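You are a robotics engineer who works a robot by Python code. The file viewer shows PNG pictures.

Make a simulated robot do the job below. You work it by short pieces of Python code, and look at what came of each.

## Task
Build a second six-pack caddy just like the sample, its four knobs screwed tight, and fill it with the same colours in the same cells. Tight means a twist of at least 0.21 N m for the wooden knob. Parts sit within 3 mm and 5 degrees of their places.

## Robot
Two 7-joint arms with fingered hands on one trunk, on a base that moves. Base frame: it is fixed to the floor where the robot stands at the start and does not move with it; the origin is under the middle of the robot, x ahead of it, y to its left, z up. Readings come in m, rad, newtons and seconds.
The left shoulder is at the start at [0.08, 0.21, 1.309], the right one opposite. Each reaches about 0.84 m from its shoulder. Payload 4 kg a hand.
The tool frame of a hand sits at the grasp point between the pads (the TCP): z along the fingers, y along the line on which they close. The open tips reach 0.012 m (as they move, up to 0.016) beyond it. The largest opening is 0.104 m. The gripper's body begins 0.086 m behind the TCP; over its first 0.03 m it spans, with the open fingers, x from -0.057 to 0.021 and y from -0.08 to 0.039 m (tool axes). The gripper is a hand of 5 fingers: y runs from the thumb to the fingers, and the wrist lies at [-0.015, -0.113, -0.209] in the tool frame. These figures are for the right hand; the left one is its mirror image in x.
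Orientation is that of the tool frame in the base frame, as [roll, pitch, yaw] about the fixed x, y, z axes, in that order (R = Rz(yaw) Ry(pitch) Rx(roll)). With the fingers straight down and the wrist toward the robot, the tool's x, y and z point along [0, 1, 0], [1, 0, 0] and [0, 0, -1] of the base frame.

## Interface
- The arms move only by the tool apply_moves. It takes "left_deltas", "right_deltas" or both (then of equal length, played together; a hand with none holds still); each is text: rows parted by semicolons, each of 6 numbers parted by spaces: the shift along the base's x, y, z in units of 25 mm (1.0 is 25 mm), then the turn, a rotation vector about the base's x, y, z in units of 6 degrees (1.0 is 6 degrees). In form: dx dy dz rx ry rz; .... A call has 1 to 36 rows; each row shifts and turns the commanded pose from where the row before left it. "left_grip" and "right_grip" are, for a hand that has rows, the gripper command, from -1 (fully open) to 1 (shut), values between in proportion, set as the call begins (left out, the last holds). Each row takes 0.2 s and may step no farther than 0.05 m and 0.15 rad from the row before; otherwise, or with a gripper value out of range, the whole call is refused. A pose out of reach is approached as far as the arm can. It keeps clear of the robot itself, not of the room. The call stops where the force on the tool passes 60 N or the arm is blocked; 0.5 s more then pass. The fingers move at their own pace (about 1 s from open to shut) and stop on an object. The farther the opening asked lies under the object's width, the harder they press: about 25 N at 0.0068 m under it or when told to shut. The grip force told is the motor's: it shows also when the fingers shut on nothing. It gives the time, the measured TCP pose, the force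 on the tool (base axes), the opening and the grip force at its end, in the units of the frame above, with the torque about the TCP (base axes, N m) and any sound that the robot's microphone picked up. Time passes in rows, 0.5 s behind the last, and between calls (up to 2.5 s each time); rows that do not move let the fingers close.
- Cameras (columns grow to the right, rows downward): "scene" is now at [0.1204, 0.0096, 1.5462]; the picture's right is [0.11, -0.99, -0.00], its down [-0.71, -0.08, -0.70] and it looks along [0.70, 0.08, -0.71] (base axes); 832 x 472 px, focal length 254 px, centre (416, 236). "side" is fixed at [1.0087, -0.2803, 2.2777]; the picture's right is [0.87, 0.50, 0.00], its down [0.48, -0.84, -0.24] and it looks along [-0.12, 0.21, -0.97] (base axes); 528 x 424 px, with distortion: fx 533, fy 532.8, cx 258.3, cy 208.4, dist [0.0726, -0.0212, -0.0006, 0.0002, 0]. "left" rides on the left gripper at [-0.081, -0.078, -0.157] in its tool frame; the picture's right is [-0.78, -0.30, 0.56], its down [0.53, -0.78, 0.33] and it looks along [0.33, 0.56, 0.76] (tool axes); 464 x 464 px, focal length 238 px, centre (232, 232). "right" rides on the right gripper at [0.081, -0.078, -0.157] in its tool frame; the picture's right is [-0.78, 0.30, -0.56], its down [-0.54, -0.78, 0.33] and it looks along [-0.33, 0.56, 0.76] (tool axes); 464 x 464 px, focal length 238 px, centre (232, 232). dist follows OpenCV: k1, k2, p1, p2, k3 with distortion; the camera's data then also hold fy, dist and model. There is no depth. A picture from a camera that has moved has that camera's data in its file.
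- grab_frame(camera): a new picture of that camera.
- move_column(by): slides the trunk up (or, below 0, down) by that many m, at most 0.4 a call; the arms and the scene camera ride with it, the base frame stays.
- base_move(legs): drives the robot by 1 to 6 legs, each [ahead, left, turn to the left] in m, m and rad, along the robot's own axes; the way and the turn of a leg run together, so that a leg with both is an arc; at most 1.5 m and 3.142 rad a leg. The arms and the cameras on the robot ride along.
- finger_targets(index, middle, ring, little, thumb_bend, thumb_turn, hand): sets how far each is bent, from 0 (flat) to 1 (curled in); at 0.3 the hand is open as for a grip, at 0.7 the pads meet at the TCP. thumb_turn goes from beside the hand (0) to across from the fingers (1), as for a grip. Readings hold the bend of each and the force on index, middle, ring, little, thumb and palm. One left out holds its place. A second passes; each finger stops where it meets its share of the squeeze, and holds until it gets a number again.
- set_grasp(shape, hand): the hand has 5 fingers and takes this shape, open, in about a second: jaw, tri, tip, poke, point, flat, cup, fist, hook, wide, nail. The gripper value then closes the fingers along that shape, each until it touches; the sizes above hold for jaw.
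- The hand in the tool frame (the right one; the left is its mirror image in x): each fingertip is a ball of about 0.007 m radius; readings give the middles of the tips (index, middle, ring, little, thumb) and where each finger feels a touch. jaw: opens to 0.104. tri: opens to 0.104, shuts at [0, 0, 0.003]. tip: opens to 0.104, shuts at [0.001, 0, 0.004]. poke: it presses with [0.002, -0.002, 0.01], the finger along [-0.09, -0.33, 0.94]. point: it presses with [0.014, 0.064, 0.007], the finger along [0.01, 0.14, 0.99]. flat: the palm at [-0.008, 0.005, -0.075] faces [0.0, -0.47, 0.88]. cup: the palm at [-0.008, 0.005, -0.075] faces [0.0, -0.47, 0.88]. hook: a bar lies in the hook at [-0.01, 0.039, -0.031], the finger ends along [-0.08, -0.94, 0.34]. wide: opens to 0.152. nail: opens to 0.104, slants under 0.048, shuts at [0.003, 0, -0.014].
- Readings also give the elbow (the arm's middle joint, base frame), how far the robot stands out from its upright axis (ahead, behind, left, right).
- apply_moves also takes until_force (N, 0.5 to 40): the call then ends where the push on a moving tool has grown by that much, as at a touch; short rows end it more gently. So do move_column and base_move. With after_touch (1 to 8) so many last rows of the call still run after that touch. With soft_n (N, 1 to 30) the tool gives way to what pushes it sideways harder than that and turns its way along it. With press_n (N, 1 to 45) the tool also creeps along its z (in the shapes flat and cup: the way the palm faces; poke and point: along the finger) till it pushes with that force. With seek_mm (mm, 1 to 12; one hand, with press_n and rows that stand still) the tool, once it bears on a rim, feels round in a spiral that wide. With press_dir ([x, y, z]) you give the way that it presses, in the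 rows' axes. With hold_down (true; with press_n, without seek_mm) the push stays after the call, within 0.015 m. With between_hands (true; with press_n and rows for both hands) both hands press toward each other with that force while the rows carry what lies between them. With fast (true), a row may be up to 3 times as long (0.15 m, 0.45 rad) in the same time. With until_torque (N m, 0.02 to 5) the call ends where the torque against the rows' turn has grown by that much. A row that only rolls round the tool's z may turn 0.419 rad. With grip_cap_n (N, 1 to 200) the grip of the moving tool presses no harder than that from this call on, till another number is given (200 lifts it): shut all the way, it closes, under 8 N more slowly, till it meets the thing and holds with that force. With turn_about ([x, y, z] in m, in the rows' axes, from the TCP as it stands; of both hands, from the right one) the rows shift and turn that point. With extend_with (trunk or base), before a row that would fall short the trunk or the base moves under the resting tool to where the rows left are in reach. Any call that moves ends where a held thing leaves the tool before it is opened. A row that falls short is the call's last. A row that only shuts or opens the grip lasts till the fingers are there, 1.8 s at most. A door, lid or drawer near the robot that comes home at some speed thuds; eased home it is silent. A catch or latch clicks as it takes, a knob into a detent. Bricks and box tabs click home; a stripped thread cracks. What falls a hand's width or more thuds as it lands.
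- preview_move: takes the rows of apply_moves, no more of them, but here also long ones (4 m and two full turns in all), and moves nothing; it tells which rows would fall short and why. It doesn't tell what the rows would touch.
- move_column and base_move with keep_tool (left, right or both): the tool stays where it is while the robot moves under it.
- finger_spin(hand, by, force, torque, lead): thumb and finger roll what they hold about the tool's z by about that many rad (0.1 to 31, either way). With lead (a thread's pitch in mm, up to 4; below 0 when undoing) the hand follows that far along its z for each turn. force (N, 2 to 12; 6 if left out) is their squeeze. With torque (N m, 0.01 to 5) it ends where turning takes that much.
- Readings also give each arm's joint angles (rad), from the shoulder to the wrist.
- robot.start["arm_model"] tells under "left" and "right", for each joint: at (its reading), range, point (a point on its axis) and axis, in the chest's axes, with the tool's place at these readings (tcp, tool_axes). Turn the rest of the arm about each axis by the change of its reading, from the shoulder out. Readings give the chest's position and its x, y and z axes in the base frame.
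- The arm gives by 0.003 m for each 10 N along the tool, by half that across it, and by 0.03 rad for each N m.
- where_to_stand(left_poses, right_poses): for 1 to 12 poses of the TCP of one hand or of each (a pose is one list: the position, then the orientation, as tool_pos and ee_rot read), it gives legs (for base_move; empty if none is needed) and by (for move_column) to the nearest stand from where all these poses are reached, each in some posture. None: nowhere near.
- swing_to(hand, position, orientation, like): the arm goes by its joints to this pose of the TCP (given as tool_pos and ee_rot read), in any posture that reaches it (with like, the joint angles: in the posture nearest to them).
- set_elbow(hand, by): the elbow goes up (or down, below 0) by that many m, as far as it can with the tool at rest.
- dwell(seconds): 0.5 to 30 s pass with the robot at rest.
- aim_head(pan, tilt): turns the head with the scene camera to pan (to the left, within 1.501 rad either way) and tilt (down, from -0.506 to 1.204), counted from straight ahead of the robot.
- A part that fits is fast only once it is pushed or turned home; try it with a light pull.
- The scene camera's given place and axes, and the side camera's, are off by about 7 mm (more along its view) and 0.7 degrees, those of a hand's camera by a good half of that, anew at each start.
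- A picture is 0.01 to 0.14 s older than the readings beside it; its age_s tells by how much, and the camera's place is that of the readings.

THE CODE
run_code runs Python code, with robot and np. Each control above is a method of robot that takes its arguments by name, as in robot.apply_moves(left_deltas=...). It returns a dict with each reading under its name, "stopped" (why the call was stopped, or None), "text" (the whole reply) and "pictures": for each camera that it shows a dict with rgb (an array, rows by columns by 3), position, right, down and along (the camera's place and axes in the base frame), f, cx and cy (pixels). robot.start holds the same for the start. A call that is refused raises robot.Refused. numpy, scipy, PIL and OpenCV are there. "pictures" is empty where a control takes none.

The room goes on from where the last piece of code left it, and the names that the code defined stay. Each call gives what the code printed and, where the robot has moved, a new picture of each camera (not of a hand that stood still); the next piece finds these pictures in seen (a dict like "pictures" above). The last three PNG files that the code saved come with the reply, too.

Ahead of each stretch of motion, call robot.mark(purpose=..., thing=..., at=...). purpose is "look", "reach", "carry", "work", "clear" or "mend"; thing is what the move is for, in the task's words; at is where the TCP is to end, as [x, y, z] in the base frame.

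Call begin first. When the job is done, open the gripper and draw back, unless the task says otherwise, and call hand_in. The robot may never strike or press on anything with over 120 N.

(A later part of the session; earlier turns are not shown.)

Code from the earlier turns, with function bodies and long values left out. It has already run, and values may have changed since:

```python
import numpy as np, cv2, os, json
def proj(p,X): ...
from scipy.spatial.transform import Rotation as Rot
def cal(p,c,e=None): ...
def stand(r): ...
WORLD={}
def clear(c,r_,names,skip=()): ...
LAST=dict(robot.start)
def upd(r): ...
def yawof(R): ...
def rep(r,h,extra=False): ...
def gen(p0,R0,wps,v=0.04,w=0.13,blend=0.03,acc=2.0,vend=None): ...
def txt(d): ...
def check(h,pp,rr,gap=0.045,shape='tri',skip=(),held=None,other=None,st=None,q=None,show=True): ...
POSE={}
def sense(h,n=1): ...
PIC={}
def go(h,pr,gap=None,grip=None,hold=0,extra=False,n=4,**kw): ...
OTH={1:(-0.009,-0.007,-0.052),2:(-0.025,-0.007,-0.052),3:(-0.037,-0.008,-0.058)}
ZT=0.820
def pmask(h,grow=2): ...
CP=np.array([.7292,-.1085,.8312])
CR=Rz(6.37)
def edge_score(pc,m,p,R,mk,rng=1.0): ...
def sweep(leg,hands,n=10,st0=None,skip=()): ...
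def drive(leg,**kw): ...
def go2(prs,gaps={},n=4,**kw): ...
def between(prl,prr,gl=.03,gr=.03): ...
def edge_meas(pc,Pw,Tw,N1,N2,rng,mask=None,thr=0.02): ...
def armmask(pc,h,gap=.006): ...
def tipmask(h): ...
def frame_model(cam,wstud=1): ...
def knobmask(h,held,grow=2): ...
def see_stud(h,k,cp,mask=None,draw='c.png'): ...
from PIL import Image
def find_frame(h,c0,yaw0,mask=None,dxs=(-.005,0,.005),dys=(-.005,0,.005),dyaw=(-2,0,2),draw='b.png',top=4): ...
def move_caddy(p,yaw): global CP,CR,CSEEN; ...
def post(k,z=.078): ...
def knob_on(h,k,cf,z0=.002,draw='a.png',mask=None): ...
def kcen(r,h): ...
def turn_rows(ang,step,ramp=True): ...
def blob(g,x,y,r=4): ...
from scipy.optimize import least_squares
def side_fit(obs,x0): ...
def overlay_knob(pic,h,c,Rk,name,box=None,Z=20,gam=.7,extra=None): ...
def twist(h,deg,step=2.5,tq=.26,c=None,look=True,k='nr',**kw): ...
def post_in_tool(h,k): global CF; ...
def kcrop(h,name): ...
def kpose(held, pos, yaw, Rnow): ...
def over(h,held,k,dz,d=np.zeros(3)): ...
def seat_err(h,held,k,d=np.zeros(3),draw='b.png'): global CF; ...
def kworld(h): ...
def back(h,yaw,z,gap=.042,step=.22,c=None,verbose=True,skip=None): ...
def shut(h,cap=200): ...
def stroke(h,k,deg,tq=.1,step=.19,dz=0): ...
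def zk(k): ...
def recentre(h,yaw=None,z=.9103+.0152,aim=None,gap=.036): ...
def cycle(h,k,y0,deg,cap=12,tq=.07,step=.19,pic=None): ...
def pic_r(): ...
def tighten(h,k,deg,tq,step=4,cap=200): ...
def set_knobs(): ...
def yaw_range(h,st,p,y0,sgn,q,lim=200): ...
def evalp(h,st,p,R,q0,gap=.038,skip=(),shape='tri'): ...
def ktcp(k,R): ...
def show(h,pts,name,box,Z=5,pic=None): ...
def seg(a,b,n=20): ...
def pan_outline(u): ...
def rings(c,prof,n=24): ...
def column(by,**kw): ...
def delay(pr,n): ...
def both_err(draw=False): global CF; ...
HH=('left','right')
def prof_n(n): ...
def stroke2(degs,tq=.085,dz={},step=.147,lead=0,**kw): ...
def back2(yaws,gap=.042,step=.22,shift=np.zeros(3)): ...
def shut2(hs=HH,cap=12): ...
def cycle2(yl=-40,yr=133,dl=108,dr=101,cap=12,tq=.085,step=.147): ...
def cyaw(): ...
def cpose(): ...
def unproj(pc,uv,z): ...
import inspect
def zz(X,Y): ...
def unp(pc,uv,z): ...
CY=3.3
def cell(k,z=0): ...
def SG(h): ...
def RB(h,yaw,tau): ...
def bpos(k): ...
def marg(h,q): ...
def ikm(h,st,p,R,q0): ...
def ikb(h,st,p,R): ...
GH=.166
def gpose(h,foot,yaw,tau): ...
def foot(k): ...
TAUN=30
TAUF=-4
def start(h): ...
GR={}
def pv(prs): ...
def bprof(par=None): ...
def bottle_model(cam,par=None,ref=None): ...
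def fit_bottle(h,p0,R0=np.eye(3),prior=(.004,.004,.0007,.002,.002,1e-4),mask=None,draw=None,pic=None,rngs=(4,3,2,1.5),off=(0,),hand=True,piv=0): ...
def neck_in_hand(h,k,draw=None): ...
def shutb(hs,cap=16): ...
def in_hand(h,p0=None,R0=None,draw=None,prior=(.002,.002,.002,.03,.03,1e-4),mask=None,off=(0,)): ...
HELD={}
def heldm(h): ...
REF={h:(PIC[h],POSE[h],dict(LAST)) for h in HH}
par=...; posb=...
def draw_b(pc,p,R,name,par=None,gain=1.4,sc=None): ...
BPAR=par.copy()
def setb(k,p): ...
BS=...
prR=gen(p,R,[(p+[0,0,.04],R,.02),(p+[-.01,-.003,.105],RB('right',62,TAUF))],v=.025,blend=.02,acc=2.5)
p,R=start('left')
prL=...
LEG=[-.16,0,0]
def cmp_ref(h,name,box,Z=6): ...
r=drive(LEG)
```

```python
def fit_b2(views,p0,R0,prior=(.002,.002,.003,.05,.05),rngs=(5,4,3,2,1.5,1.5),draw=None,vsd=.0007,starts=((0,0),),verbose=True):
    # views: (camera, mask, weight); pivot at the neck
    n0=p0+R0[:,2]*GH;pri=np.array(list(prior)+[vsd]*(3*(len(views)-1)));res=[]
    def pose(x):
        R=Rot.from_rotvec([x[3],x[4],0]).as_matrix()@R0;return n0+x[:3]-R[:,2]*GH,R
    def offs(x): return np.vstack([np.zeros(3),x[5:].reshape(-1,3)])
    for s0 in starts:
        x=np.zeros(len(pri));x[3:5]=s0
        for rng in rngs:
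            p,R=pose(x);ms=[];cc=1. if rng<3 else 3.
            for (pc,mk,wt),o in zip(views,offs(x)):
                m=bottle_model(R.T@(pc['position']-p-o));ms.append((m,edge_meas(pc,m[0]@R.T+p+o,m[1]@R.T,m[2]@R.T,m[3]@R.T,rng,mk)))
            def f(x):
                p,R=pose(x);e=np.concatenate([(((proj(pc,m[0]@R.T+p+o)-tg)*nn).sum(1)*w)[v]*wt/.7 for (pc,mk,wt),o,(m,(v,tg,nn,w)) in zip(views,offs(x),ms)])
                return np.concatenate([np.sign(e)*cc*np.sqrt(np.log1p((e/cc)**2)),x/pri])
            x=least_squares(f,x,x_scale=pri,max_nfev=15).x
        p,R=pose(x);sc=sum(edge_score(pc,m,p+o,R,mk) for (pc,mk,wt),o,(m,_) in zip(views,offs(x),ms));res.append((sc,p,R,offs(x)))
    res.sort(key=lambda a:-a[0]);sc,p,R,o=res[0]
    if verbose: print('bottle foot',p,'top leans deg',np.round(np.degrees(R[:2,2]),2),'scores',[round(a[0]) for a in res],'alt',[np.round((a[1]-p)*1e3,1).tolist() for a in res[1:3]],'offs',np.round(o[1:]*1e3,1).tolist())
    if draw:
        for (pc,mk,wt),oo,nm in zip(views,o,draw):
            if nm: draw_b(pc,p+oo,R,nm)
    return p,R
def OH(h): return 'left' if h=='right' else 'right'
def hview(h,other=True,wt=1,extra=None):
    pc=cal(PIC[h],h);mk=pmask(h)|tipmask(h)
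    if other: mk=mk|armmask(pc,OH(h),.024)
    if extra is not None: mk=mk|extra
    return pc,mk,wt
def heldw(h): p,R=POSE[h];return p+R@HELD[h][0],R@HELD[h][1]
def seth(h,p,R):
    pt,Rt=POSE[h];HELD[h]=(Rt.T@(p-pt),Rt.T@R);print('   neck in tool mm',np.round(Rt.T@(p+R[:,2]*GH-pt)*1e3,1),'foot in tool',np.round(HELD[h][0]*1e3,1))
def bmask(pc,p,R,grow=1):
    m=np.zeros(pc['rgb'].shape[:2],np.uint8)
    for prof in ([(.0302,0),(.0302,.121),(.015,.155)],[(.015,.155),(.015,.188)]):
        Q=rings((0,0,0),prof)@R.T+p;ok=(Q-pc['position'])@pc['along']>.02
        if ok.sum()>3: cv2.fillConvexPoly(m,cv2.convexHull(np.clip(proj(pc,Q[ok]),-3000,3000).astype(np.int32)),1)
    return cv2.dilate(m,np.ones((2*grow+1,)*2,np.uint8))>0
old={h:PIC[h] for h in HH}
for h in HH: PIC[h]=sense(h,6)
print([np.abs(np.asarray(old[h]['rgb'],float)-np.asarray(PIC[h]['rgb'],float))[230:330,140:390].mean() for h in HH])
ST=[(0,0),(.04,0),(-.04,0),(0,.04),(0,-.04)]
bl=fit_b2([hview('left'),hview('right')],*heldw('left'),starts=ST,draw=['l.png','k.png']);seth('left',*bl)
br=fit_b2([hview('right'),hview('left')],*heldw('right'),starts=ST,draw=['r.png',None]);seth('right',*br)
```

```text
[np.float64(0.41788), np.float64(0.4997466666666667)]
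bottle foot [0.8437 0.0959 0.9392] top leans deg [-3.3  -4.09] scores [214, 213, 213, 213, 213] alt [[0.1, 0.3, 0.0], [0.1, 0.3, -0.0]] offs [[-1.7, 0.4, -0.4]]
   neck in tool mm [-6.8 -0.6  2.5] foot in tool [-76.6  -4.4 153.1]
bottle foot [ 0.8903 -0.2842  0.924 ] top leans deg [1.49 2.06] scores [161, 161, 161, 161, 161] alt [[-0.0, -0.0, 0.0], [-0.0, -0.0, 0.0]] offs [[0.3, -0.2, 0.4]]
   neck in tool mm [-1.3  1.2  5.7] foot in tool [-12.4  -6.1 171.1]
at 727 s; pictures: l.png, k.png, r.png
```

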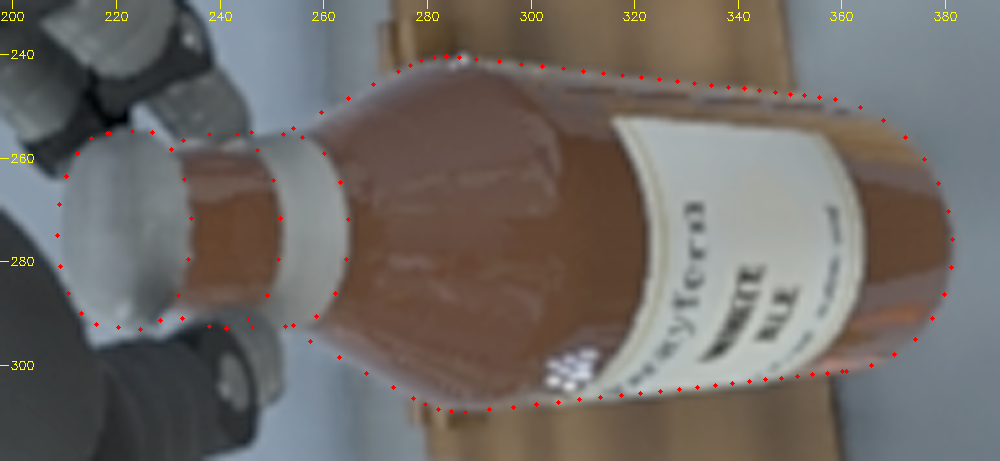

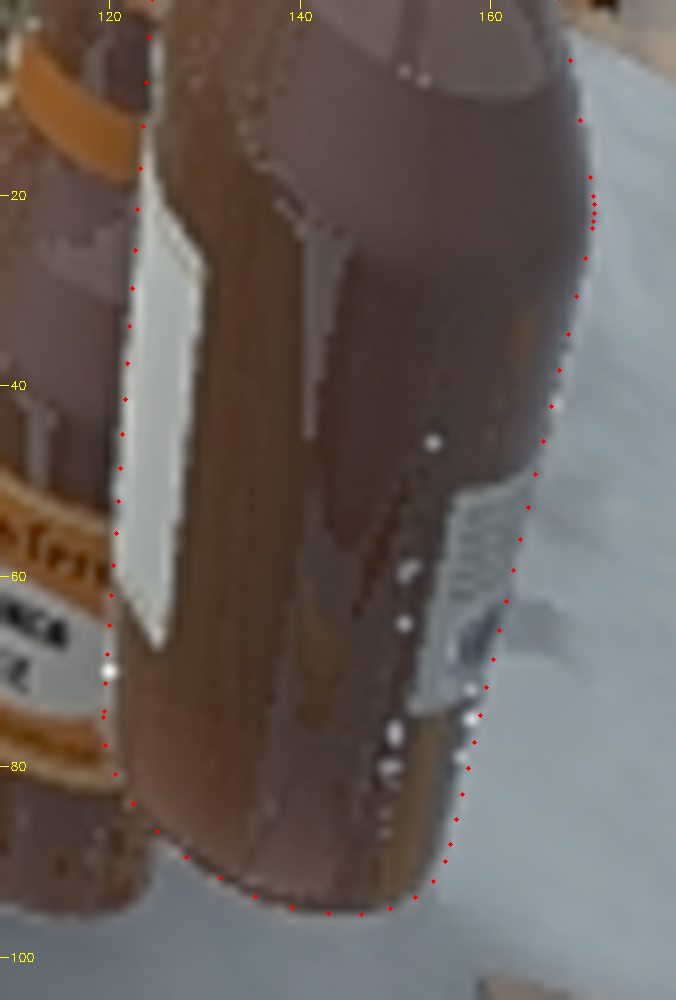

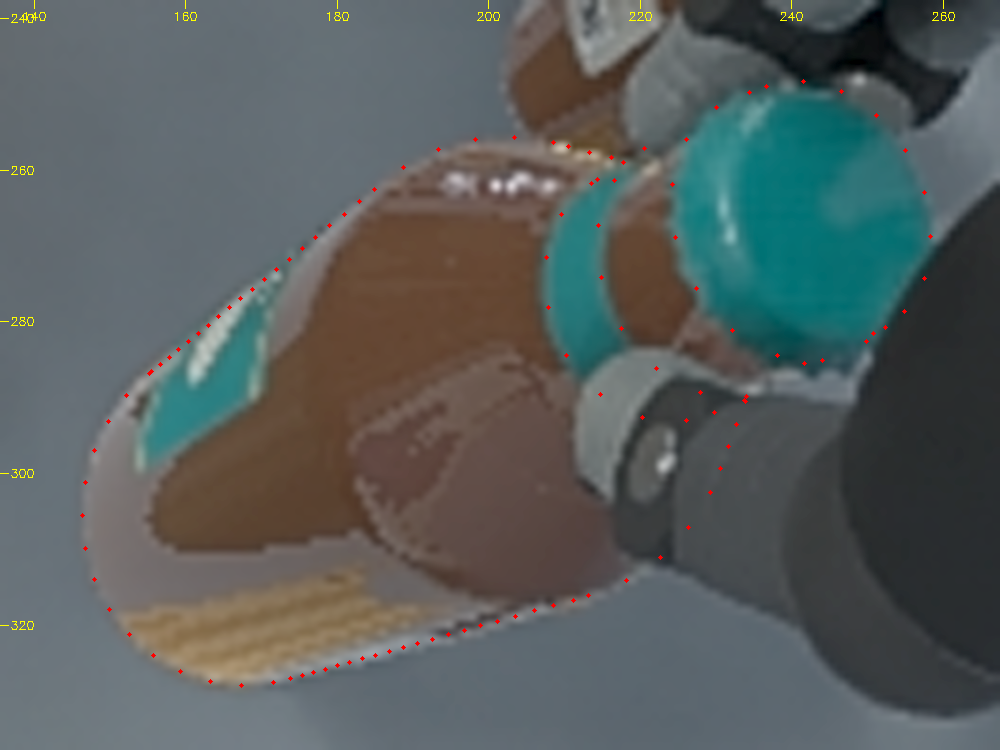

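```python
def othermask(h):
    pc=cal(PIC[h],h);mk=armmask(pc,OH(h),.024)
    for hh in HELD: mk|=bmask(pc,*heldw(hh),grow=2)
    for k in INC: mk|=bmask(pc,np.array(WORLD[k][1]),np.eye(3),grow=2)
    return mk
INC=[]
cR=find_frame('right',CP,CY,mask=othermask('right'),dxs=(-.003,.003),dys=(-.003,.003),dyaw=(-1,1),draw='r.png')
cL=find_frame('left',CP,CY,mask=othermask('left'),dxs=(-.003,.003),dys=(-.003,.003),dyaw=(-1,1),draw='l.png')
for k in ('O2','W1','T1'): fit_bottle('left',foot(k),mask=othermask('left'),off=(-.003,.003))
for k in ('W1',): fit_bottle('right',foot(k),mask=othermask('right'),off=(-.003,.003))
```

```text
123 [ 0.7192 -0.1226  0.8335] [-0.0242 -0.0282  0.2181]
    122 [ 0.7192 -0.1225  0.8334] [-0.029  -0.03    0.2138]
    83 [ 0.7193 -0.1135  0.8314] [0.0068 0.0047 0.1336]
    81 [ 0.7193 -0.1136  0.833 ] [ 0.0052 -0.0023  0.1487]
frame [ 0.7193 -0.1227  0.8336] [-0.0851 -0.0822  0.1985] scores [124]
    70 [ 0.722  -0.1239  0.8326] [-0.0152 -0.0075  0.1746]
    42 [ 0.722  -0.1158  0.8329] [0.0015 0.003  0.0943]
    28 [ 0.7214 -0.1246  0.8337] [-0.0049  0.0003  4.4897]
    21 [ 0.7266 -0.1234  0.8333] [ 0.003  -0.0044  4.0265]
frame [ 0.7225 -0.1242  0.8313] [-0.0439 -0.0071  0.1037] scores [68]
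bottle left foot [0.8068 0.2079 0.8185] tilt deg [-0.08  0.06] score 123
bottle left foot [ 1.0322 -0.0483  0.8181] tilt deg [ 0.05 -0.36] score 139
bottle left foot [ 1.0307 -0.1666  0.817 ] tilt deg [-0.16 -0.45] score 158
bottle right foot [ 1.028  -0.0436  0.8173] tilt deg [ 0.14 -0.03] score 173
at 727 s; pictures: r.png, l.png
```

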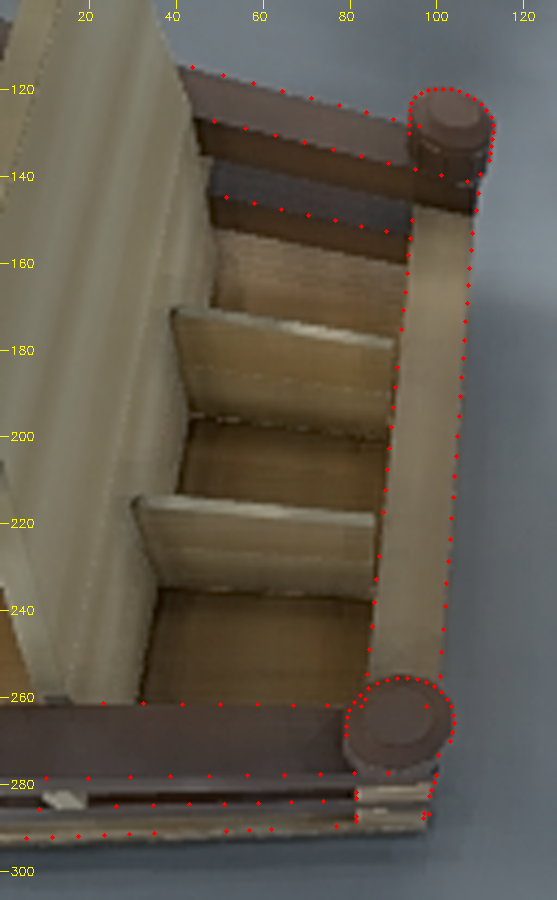

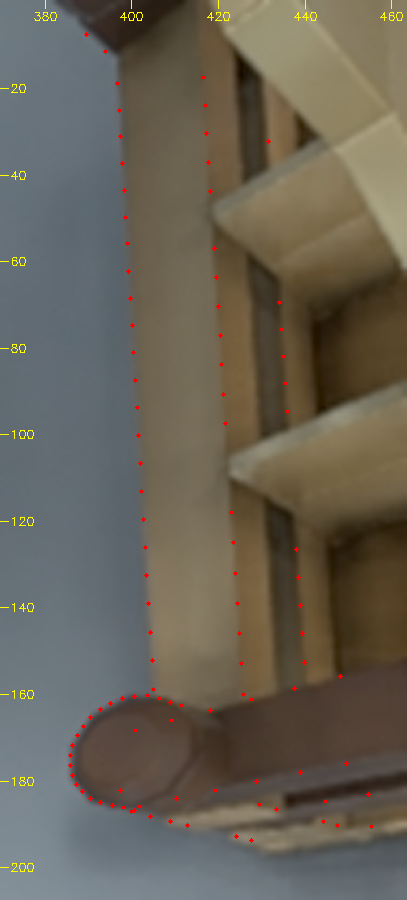

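```python
CY=.17;move_caddy([.7207,-.1233],CY);CSEEN=(CP.copy(),CR.copy());set_knobs();setb('O2',[.8062,.2075])
def cw(u,v,z): return CP+CR@[u,v,z]
def npose(h,u,v,z,R):
    # TCP pose that puts the neck point over (u,v) and the foot z over the base
    f,Rb=HELD[h];n=R@(f+Rb[:,2]*GH);ff=R@f;t=cw(u,v,z);return np.array([t[0]-n[0],t[1]-n[1],t[2]-ff[2]]),R
def fpose(h,u,v,z,R): return cw(u,v,z)-R@HELD[h][0],R
def incaddy(h,p=None,R=None):
    if p is None: p,R=POSE[h]
    f=p+R@HELD[h][0];ax=R@HELD[h][1][:,2];return np.round(CR.T@(f-CP)*1e3,1),np.round(CR.T@(f+ax*GH-CP)*1e3,1)
RP=RB('left',-90+CY,31)
p,R=start('left');print(incaddy('left'))
e=npose('left',-.046,-.003,.080,RP);print(incaddy('left',*e))
prL=gen(p,R,[npose('left',.02,.205,.120,RB('left',-68,30)),npose('left',-.058,.175,.120,RB('left',-80,31)),npose('left',-.056,.07,.115,RP),(*e,.022)],v=.035,blend=.035,acc=3)
check('left',*prL,gap=.02,held=heldm('left'),other=OTH)
for i in range(len(prL[0])): print(i,incaddy('left',prL[0][i],prL[1][i].as_matrix()),clear(heldm('left')[0]@prL[1][i].as_matrix().T+prL[0][i],heldm('left')[1],['h']*len(BS))[0])
pv({'left':prL})
```

```text
(array([123.6, 218.8, 106.9]), array([114. , 207. , 272.2]))
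(array([-28.3,   0.7,  80. ]), array([-46.,  -3., 245.]))
rows 15 ikerr 0.000 marg 0.08 q_end [-1.45 -0.25  0.53  2.06  0.17 -1.03 -0.84] [(-0.003, 'pan0', 'held', 13), (-0.003, 'pan1', 'held', 14), (-0.0, 'pan2', 'held', 15), (0.002, 'pan3', 'held', 14)]
0 (array([123.6, 218.8, 106.9]), array([114. , 207. , 272.2])) (0.058, 'O2', 'h')
1 (array([114. , 218.3, 108.3]), array([104.1, 206.8, 273.6])) (0.055, 'O2', 'h')
2 (array([ 94.3, 217.3, 111.1]), array([ 83.8, 206.3, 276.4])) (0.053, 'O2', 'h')
3 (array([ 65.5, 215.8, 115.3]), array([ 54.1, 205.7, 280.6])) (0.057, 'O2', 'h')
4 (array([ 35.4, 211.6, 118.6]), array([ 22.9, 202.5, 283.9])) (0.07, 'Kfl', 'h')
5 (array([  6.6, 202.7, 120. ]), array([ -7.4, 194.4, 285.2])) (0.067, 'sl7', 'h')
6 (array([-20.6, 189.6, 119.9]), array([-36.2, 182.2, 285. ])) (0.057, 'sl7', 'h')
7 (array([-38.1, 164.4, 119.1]), array([-55. , 158.1, 284.2])) (0.031, 'Knl', 'h')
8 (array([-39.8, 132.6, 117.7]), array([-57.1, 127.2, 282.7])) (0.014, 'Knl', 'h')
9 (array([-38.9, 100.5, 116. ]), array([-56.4,  96. , 281. ])) (0.007, 'pan1', 'h')
10 (array([-37.2,  71.3, 110.7]), array([-54.8,  67.4, 275.7])) (0.004, 'pan1', 'h')
11 (array([-35.3,  52.6, 104.4]), array([-53. ,  48.8, 269.4])) (0.002, 'pan1', 'h')
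12 (array([-33. ,  34.7,  96.3]), array([-50.6,  30.9, 261.3])) (-0.0, 'pan1', 'h')
13 (array([-30.7,  17.9,  88.2]), array([-48.3,  14.1, 253.2])) (-0.003, 'pan0', 'h')
14 (array([-29.1,   6.4,  82.7]), array([-46.8,   2.6, 247.7])) (-0.003, 'pan0', 'h')
15 (array([-28.3,   0.7,  80. ]), array([-46.,  -3., 245.])) (-0.003, 'pan0', 'h')
15 every row is in reach
left fingertips at the last pose, as now bent (base frame): [[0.674, -0.145, 1.073], [0.689, -0.138, 1.085], [0.668, -0.121, 1.152], [0.676, -0.121, 1.162], [0.681, -0.108, 1.08]]
at 727 s; pictures: scene, side
```

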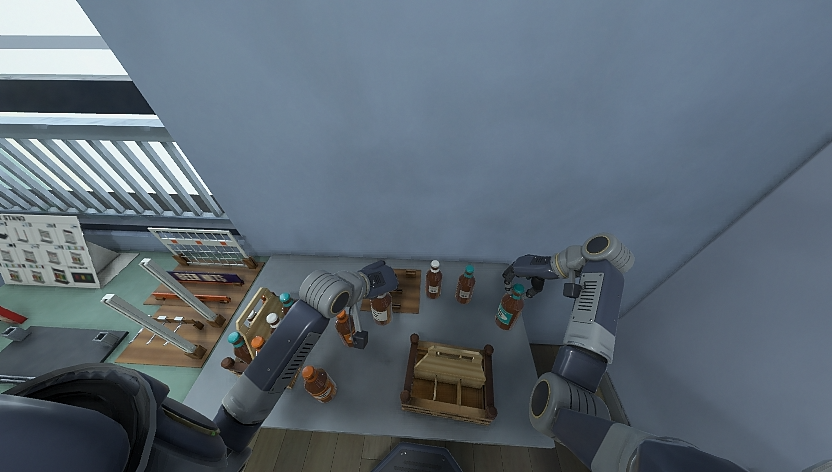

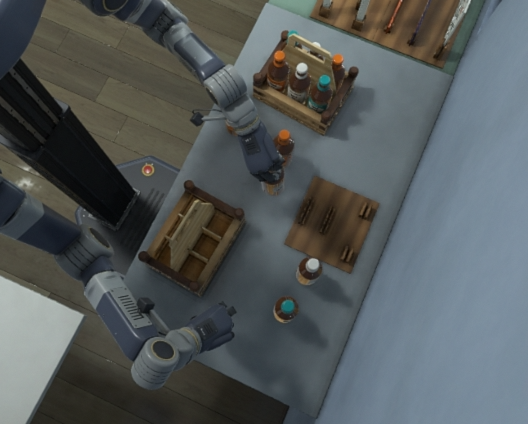

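```python
RP=RB('left',-90+CY,30);p,R=start('left')
e=npose('left',-.039,-.0035,.080,RP)
prL=gen(p,R,[npose('left',.02,.205,.122,RB('left',-68,30)),npose('left',-.068,.178,.124,RB('left',-80,30)),npose('left',-.070,.085,.122,RP),(*npose('left',-.064,.004,.094,RP),.03),(*e,.012)],v=.035,blend=.025,acc=3)
check('left',*prL,gap=.02,held=heldm('left'),other=OTH)
for i in range(6,len(prL[0])): print(i,incaddy('left',prL[0][i],prL[1][i].as_matrix()),clear(heldm('left')[0]@prL[1][i].as_matrix().T+prL[0][i],heldm('left')[1],['h']*len(BS))[0])
robot.mark(purpose='carry',thing='white bottle',at=[float(x) for x in npose('left',-.036,0,0,RP)[0]])
r=go('left',prL,extra=True);PIC['right']=sense('right',4)
Image.fromarray(np.asarray(PIC['left']['rgb']).astype(np.uint8)).resize((928,928),Image.BICUBIC).save('l.png')
```

```text
rows 16 ikerr 0.000 marg 0.08 q_end [-1.41 -0.21  0.54  2.04  0.21 -1.06 -0.9 ] [(-0.003, 'pan0', 'held', 15), (-0.003, 'pan1', 'held', 15), (-0.003, 'pan2', 'held', 16), (-0.002, 'pan3', 'held', 16)]
6 (array([-29.6, 192.7, 123.4]), array([-43.2, 185.6, 288.7])) (0.057, 'Knl', 'h')
7 (array([-52.5, 171. , 123.7]), array([-66.5, 165.1, 289. ])) (0.034, 'Knl', 'h')
8 (array([-54.6, 138. , 123. ]), array([-69. , 132.9, 288.3])) (0.019, 'Knl', 'h')
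9 (array([-54.9, 104.7, 122. ]), array([-69.6, 100.5, 287.3])) (0.017, 'Knl', 'h')
10 (array([-54.1,  74.7, 116.8]), array([-68.9,  71. , 282.1])) (0.014, 'Knl', 'h')
11 (array([-52.2,  48.2, 108. ]), array([-67. ,  44.5, 273.3])) (0.019, 'pan1', 'h')
12 (array([-49.3,  22.1,  98.5]), array([-64.1,  18.3, 263.8])) (0.016, 'pan1', 'h')
13 (array([-41. ,   7.8,  90.2]), array([-55.8,   4. , 255.5])) (0.008, 'pan0', 'h')
14 (array([-33.3,   3. ,  85.1]), array([-48.1,  -0.8, 250.4])) (-0.0, 'pan0', 'h')
15 (array([-27.2,   1.1,  81.7]), array([-42. ,  -2.6, 247. ])) (-0.003, 'pan0', 'h')
16 (array([-24.2,   0.2,  80. ]), array([-39. ,  -3.5, 245.3])) (-0.003, 'pan1', 'h')
t 731.0 stop None left [ 0.6876 -0.1263  1.083 ] yaw -89.84 z [ 0.4969  0.0009 -0.8678] F [-0.4, -0.2, -4.9] T [-0.03, 0.05, -0.01] gap 0.0175 gf 15.6
  q [-1.412, -0.222, 0.534, 2.051, 0.208, -1.056, -0.883] elbow [0.4123, 0.2052, 1.1646] chest [0.3735, -0.0887, 1.4567] ff [10.1, 4.3, 0.0, 0.0, 13.0, 0.0] tips [[-0.0088, 0.0181, 0.004], [0.009, 0.0115, 0.0043], [0.0254, -0.005, -0.0664], [0.037, -0.0053, -0.0698], [-0.0013, -0.018, 0.0024]]
  cam-pose [ 0.6882 -0.1273  1.0809] yaw -89.76 err mm [ 1.9  0.2 -2.3] rot [-0.002   0.0043  0.0011]
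at 731 s; pictures: scene, left, side, l.png
```

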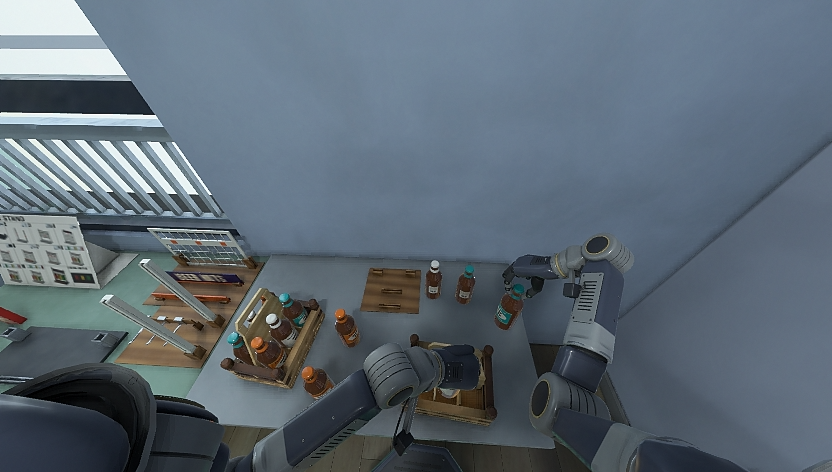

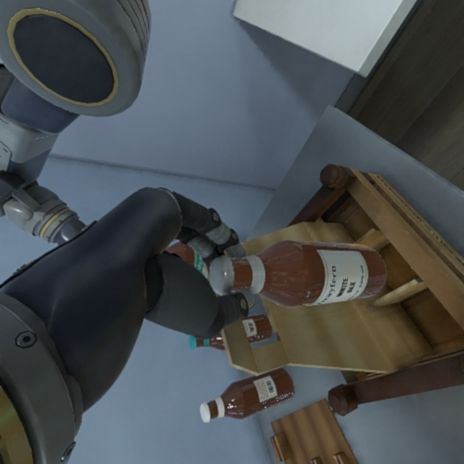

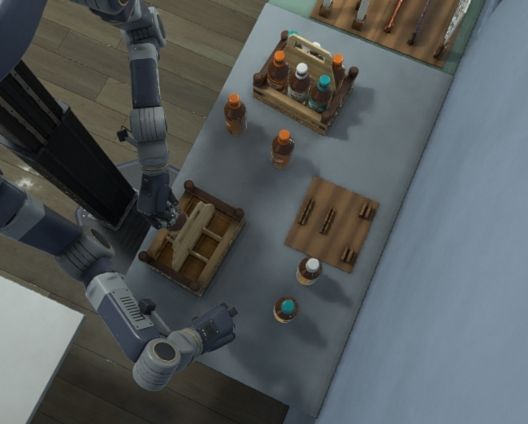

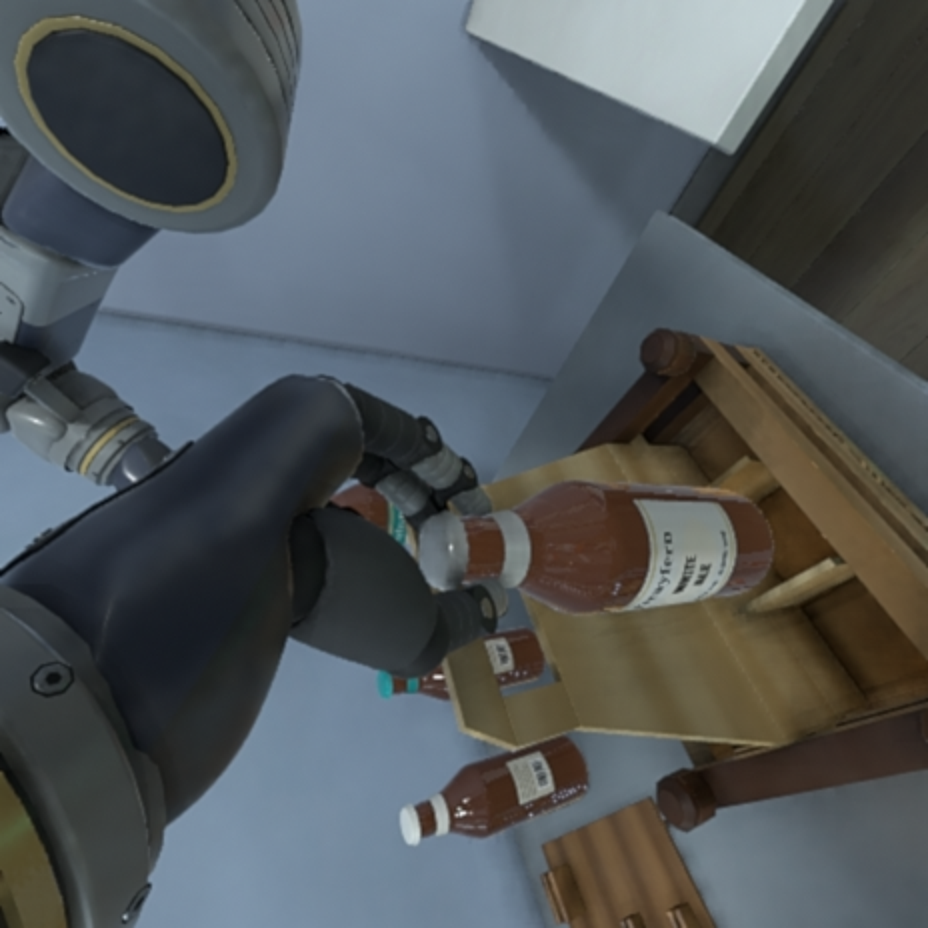

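```python
p,R=POSE['left'];n=p+R@(HELD['left'][0]+HELD['left'][1][:,2]*GH)
bl=fit_b2([hview('left')],n-[0,0,GH],np.eye(3),prior=(.0015,.0015,.003,.04,.04),starts=ST[:3],draw=['k.png']);seth('left',*bl)
cL=find_frame('left',CP,CY,mask=othermask('left'),dxs=(-.002,.002),dys=(-.002,.002),dyaw=(0,),draw='l.png')
def relc(c,b):
    f=c[1].T@(b[0]-c[0]);n=c[1].T@(b[0]+b[1][:,2]*GH-c[0]);print('in caddy: foot',np.round(f*1e3,1),'neck',np.round(n*1e3,1));return f,n
relc(cL,bl)
def cell_overlay(h,c,name,box,Z=6,extra=[]):
    L=lambda a,b,n=16:np.linspace(a,b,n)@c[1].T+c[0];pts=[]
    for v in (-.036,-.032,.032,.036): pts.append((np.vstack([L([-.066,v,.0635],[-.004,v,.0635],10),L([.004,v,.0635],[.066,v,.0635],10)]),'red'))
    for u in (-.0669,.0669): pts.append((L([u,-.1,.0585],[u,.1,.0585],24),'cyan'))
    for v in (-.0995,.0995): pts.append((L([-.064,v,.078],[.064,v,.078],16),'cyan'))
    for u in (-.0035,.0035): pts.append((L([u,-.0635,.25],[u,.0635,.25],16),'lime'))
    show(h,pts+extra,name,box,Z)
cell_overlay('left',cL,'r.png',(310,190,464,350),6)
```

```text
bottle foot [ 0.6903 -0.1246  0.908 ] top leans deg [-1.72 -0.63] scores [126, 126, 102] alt [[-0.0, 0.0, 0.0], [1.5, -1.8, -4.4]] offs []
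   neck in tool mm [-6.  -0.9  4.6] foot in tool [-84.   -3.  151.2]
    137 [ 0.7207 -0.125   0.8312] [ 0.0153 -0.0465  0.3185]
    137 [ 0.7206 -0.125   0.8312] [ 0.0159 -0.0467  0.3237]
    136 [ 0.7206 -0.125   0.8312] [ 0.016  -0.0467  0.3237]
    136 [ 0.7207 -0.125   0.8312] [ 0.0154 -0.0464  0.3204]
frame [ 0.7208 -0.125   0.8311] [ 0.0304 -0.122   0.3413] scores [137]
in caddy: foot [-30.3   0.6  76.9] neck [-35.   -1.1 242.8]
at 731 s; pictures: k.png, l.png, r.png
```

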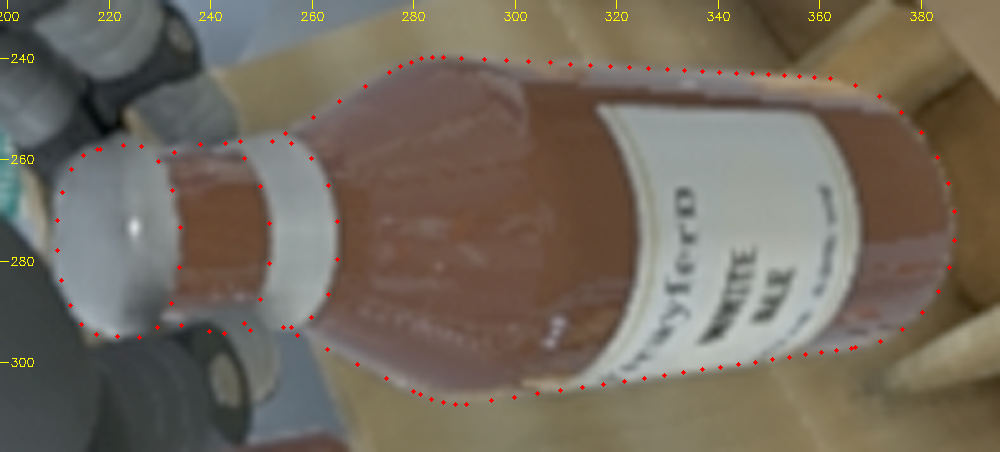

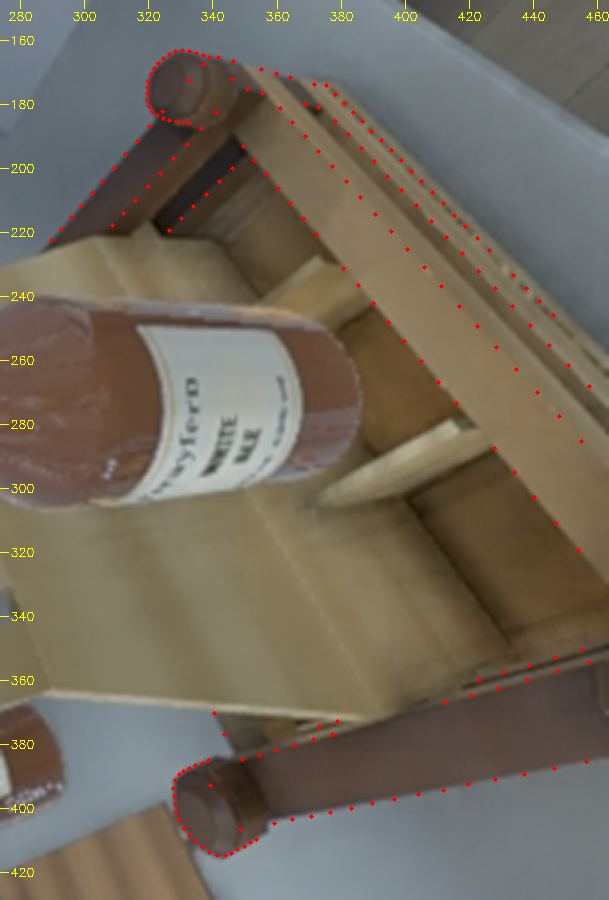

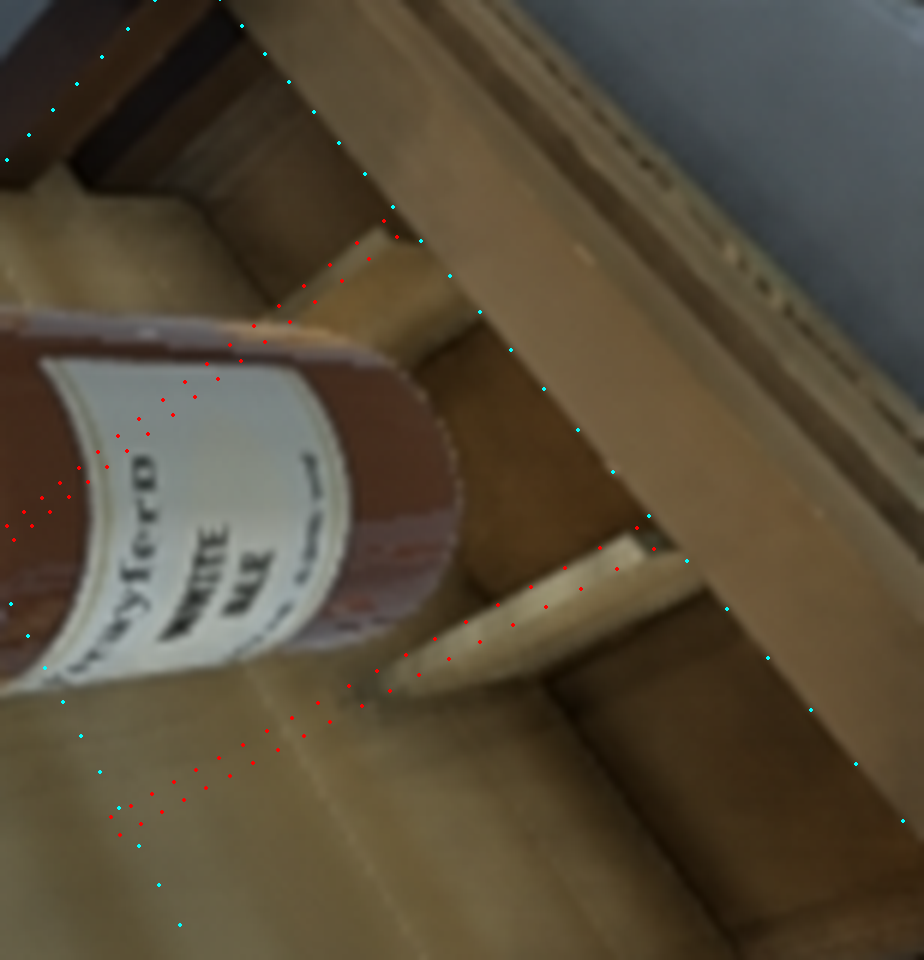

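```python
CY=.3;move_caddy([.7208,-.125],CY);CSEEN=(CP.copy(),CR.copy());set_knobs()
def lower(h,dxy,dz,first=.010,uf=4.,step=.005,drot=None):
    p,R=start(h);n1=max(1,int(round(first/step)));n2=int(np.ceil((dz-first)/step));d=np.zeros((n1+n2,6))
    d[:n1,:2]=np.array(dxy)/n1/.025;d[:n1,2]=-first/n1/.025;d[n1:,2]=-(dz-first)/n2/.025
    if drot is not None: d[:n1,3:]=np.array(drot)/n1/np.radians(6)
    r=upd(robot.apply_moves(**{h+'_deltas':txt(d)},until_force=uf));POSE.clear()
    for hh in HH: PIC[hh]=sense(hh,4)
    rep(r,h,True);print('  went mm',np.round((POSE[h][0]-p)*1e3,1),'foot, neck',incaddy(h))
    for kk in r:
        if 'sound' in kk or 'heard' in kk or 'micro' in kk: print(kk,r[kk])
    return r
robot.mark(purpose='carry',thing='white bottle',at=[float(x) for x in POSE['left'][0]-[0,0,.08]])
r=lower('left',[-.0003,-.0008],.086)
Image.fromarray(np.asarray(PIC['left']['rgb']).astype(np.uint8)).resize((928,928),Image.BICUBIC).save('l.png')
```

```text
t 735.1 stop stopped in row 18 (left hand): the force on the tool changed by as much as was asked; the commanded pose now lies on the row's line, as far along as the tool got left [ 0.6865 -0.1281  1.0056] yaw -89.73 z [ 0.4969  0.0019 -0.8678] F [0.1, 1.2, -2.2] T [-0.03, 0.04, 0.0] gap 0.0182 gf 15.9
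  q [-1.442, -0.293, 0.489, 1.833, 0.197, -0.768, -0.848] elbow [0.4101, 0.2276, 1.176] chest [0.3748, -0.0883, 1.4562] ff [10.3, 5.1, 0.0, 0.0, 13.2, 0.0] tips [[-0.0088, 0.0181, 0.004], [0.009, 0.0115, 0.0043], [0.0254, -0.005, -0.0664], [0.037, -0.0053, -0.0698], [0.0005, -0.0183, 0.002]]
  went mm [ -2.7  -2.  -76.7] foot, neck (array([-33.3,  -1.3,  -1. ]), array([-38.3,  -3.3, 164.9]))
at 735 s; pictures: scene, left, side, l.png
```

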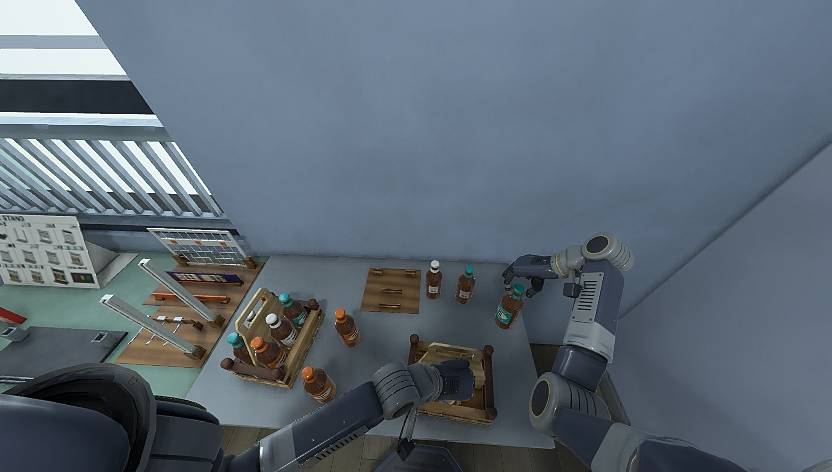

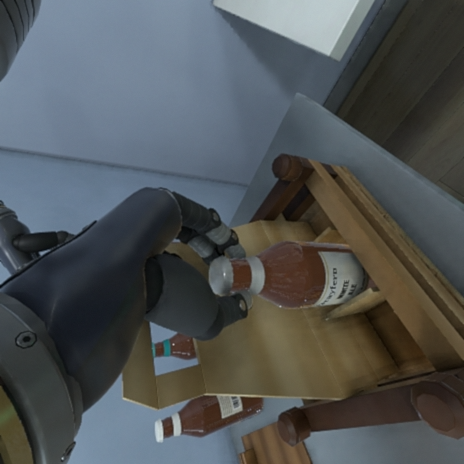

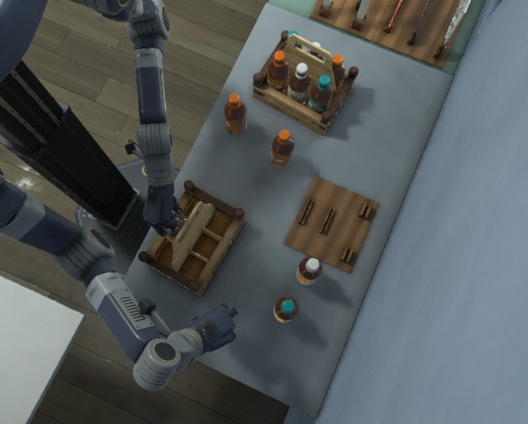

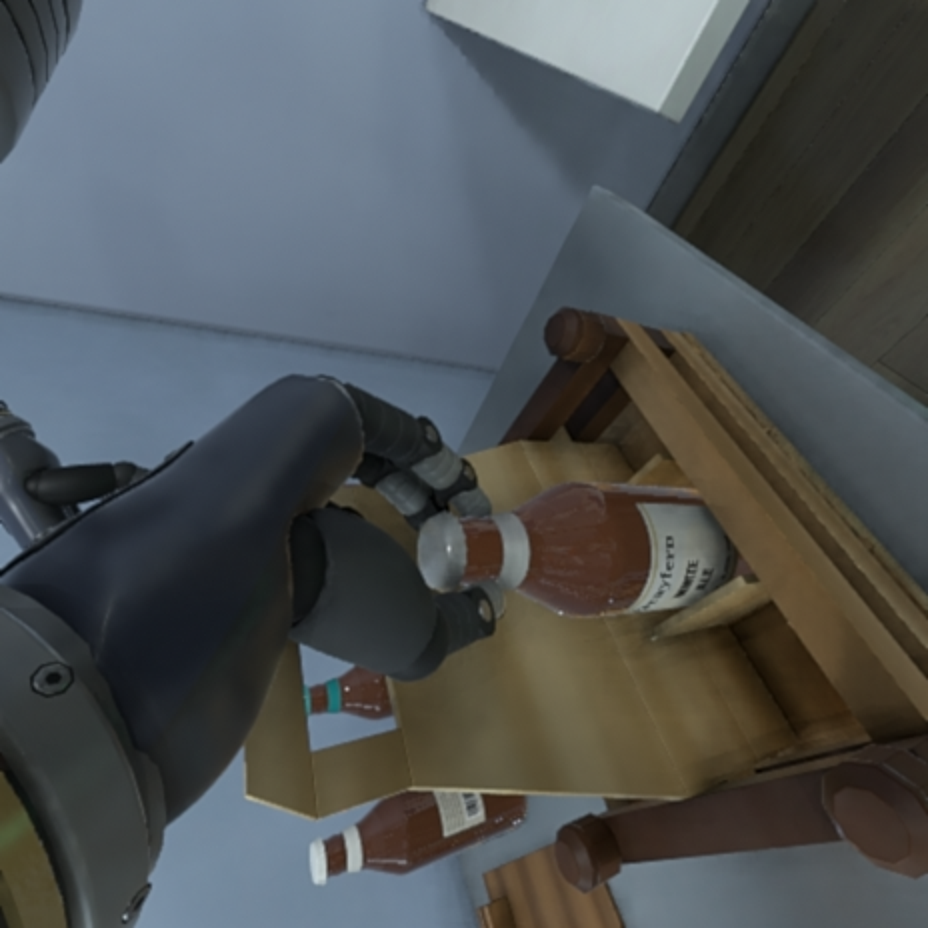

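```python
setb('W2',cell('NM'));INC.append('W2');HL=HELD.pop('left')
st=stand(LAST);print(st)
def campose(h,p,R):
    pc=cal(PIC[h],h);p0,R0=POSE[h];Q=R@R0.T;o=dict(pc);o['position']=p+Q@(pc['position']-p0)
    for k in ('right','down','along'): o[k]=Q@np.array(pc[k])
    return o
for y in (-90,-75,-60,-45,-30):
    p,R=gpose('left',foot('O2'),y,TAUN);pc=campose('left',p,R)
    print(y,evalp('left',st,p,R,np.array(LAST['left_joint angles']),gap=.048,skip=('O2',))[:3],np.round(proj(pc,np.array([cell('FL',.088),cell('FL',.2),cell('FM',.075),cell('FM',.2)]))).tolist())
br=fit_b2([hview('right')],*heldw('right'),prior=(.001,.001,.002,.04,.04),starts=ST[:1],draw=['r.png']);seth('right',*br)
```

```text
[0.3748, -0.0883, 0.04781616248407234, 1.4562]
-90 (0.0, 0.2, [(0.074, 'O1', 'cam'), (0.08, 'samplepan', 'wrist'), (0.098, 'sb00', 'cam')]) [[233.0, 91.0], [151.0, 61.0], [227.0, 75.0], [146.0, 43.0]]
-75 (0.0, 0.17, [(0.061, 'O1', 'cam'), (0.101, 'samplepan', 'wrist'), (0.12, 'sam_k10', 'th')]) [[262.0, 42.0], [166.0, -8.0], [258.0, 14.0], [161.0, -43.0]]
-60 (0.0, 0.25, [(0.063, 'O1', 'cam'), (0.126, 'sam_k10', 'th'), (0.131, 'samplepan', 'wrist')]) [[307.0, -18.0], [192.0, -107.0], [309.0, -67.0], [189.0, -178.0]]
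-45 (0.0, 0.5, [(0.08, 'O1', 'cam'), (0.133, 'sam_k10', 'th'), (0.135, 'sb10', 'th')]) [[387.0, -96.0], [247.0, -277.0], [409.0, -192.0], [260.0, -465.0]]
-30 (0.0, 0.73, [(0.095, 'O1', 'th'), (0.141, 'sam_k10', 'th'), (0.141, 'sb10', 'th')]) [[542.0, -206.0], [420.0, -728.0], [654.0, -439.0], [668.0, -1957.0]]
bottle foot [ 0.8951 -0.2836  0.9204] top leans deg [0.91 1.61] scores [109] alt [] offs []
   neck in tool mm [-1.8  1.7  6.8] foot in tool [-14.   -3.6 172.3]
at 735 s; pictures: r.png
```

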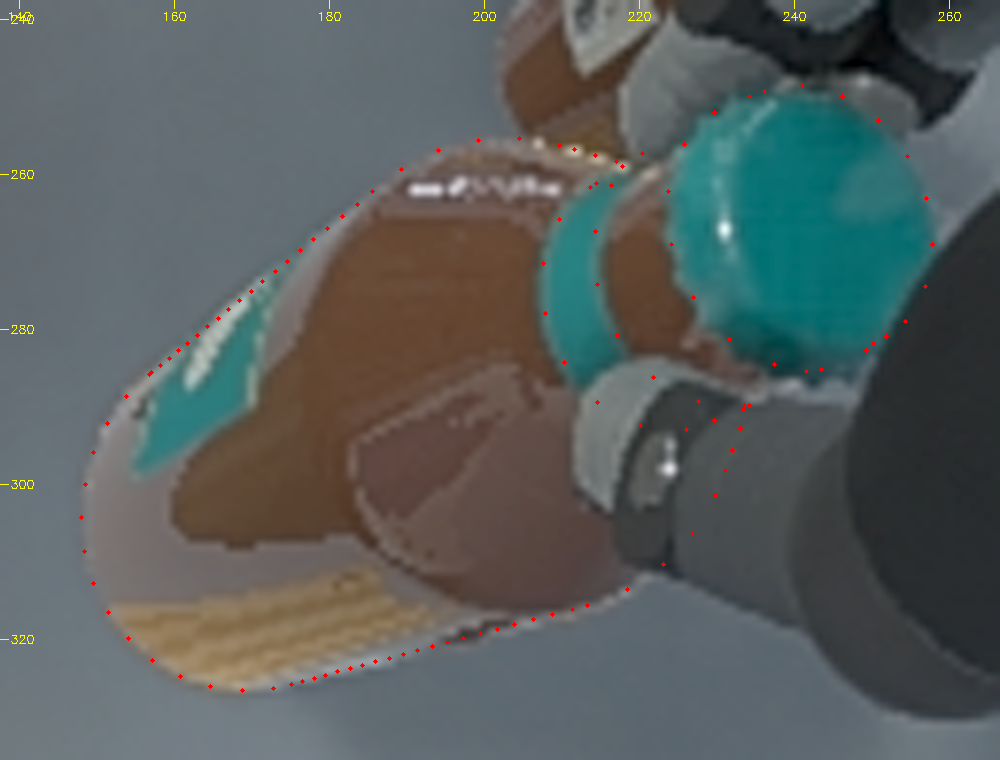

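```python
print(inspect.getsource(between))
GR['left']=gpose('left',foot('O2'),-86,TAUN)
p,R=start('left');g,Rg=GR['left']
prL=gen(p,R,[(p-R[:,2]*.05,R,.02),(np.array([.665,.02,1.06]),R),(g-Rg[:,2]*.06+[0,-.01,.005],Rg),(g-Rg[:,2]*.035,Rg,.02),(g,Rg,.014)],v=.04,blend=.02,acc=2)
prL=delay(prL,1)
check('left',*prL,gap=.048,other=OTH,skip=())
RF=RB('right',90+CY,-2.5);p,R=start('right')
e=fpose('right',.0325,.0678,.089,RF);print(incaddy('right',*e))
prR=gen(p,R,[fpose('right',.15,-.04,.092,RB('right',80,-4)),fpose('right',.085,.035,.092,RF),(*fpose('right',.048,.058,.090,RF),.02),(*e,.010)],v=.033,blend=.03,acc=3)
prR=delay(prR,4)
check('right',*prR,gap=.02,held=heldm('right'),other=OTH)
for i in range(8,len(prR[0])): print(i,incaddy('right',prR[0][i],prR[1][i].as_matrix()),clear(heldm('right')[0]@prR[1][i].as_matrix().T+prR[0][i],heldm('right')[1],['h']*len(BS))[:2])
print(between(prL,prR));pv({'left':prL,'right':prR})
```

```text
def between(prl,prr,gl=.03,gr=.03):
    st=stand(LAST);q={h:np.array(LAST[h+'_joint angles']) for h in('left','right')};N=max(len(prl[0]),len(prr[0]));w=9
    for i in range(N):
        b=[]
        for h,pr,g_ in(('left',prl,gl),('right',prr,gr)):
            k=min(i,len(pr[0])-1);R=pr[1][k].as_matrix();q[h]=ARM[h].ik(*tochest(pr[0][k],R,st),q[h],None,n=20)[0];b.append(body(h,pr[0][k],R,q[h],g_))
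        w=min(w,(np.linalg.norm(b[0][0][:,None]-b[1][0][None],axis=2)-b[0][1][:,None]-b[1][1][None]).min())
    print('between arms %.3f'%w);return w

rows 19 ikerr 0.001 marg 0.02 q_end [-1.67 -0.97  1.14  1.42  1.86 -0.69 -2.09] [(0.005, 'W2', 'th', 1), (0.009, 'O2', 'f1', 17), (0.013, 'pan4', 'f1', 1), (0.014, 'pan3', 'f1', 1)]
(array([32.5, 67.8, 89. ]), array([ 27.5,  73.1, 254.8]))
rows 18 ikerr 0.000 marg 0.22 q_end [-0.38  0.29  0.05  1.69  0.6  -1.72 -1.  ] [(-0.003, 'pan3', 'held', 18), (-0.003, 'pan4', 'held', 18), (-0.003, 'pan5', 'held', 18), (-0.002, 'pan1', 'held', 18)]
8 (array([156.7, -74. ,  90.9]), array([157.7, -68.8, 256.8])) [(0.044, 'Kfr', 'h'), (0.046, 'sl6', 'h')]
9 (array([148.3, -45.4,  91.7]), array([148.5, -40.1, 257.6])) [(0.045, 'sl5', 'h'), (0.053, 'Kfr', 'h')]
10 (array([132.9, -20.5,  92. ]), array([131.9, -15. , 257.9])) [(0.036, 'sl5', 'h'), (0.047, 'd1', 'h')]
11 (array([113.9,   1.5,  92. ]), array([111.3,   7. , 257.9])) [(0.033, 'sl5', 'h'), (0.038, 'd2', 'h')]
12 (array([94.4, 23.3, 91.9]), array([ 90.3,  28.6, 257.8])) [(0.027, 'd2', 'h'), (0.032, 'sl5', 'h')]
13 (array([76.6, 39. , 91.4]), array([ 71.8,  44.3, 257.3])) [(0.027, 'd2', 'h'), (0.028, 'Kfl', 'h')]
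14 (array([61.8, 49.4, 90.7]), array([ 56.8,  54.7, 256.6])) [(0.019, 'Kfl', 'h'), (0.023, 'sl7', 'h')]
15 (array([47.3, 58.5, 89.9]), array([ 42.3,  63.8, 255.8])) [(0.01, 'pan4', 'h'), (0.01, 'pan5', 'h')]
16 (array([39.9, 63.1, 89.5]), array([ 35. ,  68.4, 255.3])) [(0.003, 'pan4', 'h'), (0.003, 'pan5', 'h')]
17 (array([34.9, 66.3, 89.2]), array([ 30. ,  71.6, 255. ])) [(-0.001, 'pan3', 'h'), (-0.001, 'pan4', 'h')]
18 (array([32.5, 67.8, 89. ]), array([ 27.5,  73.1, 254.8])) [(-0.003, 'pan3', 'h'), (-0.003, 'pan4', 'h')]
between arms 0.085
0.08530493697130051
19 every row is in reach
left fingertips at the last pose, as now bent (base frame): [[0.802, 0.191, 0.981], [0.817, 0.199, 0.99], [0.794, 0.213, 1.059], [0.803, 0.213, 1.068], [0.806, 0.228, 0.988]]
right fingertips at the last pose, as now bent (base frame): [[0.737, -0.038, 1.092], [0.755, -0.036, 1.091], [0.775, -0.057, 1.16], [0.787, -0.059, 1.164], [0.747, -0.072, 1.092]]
at 735 s; pictures: scene, side
```

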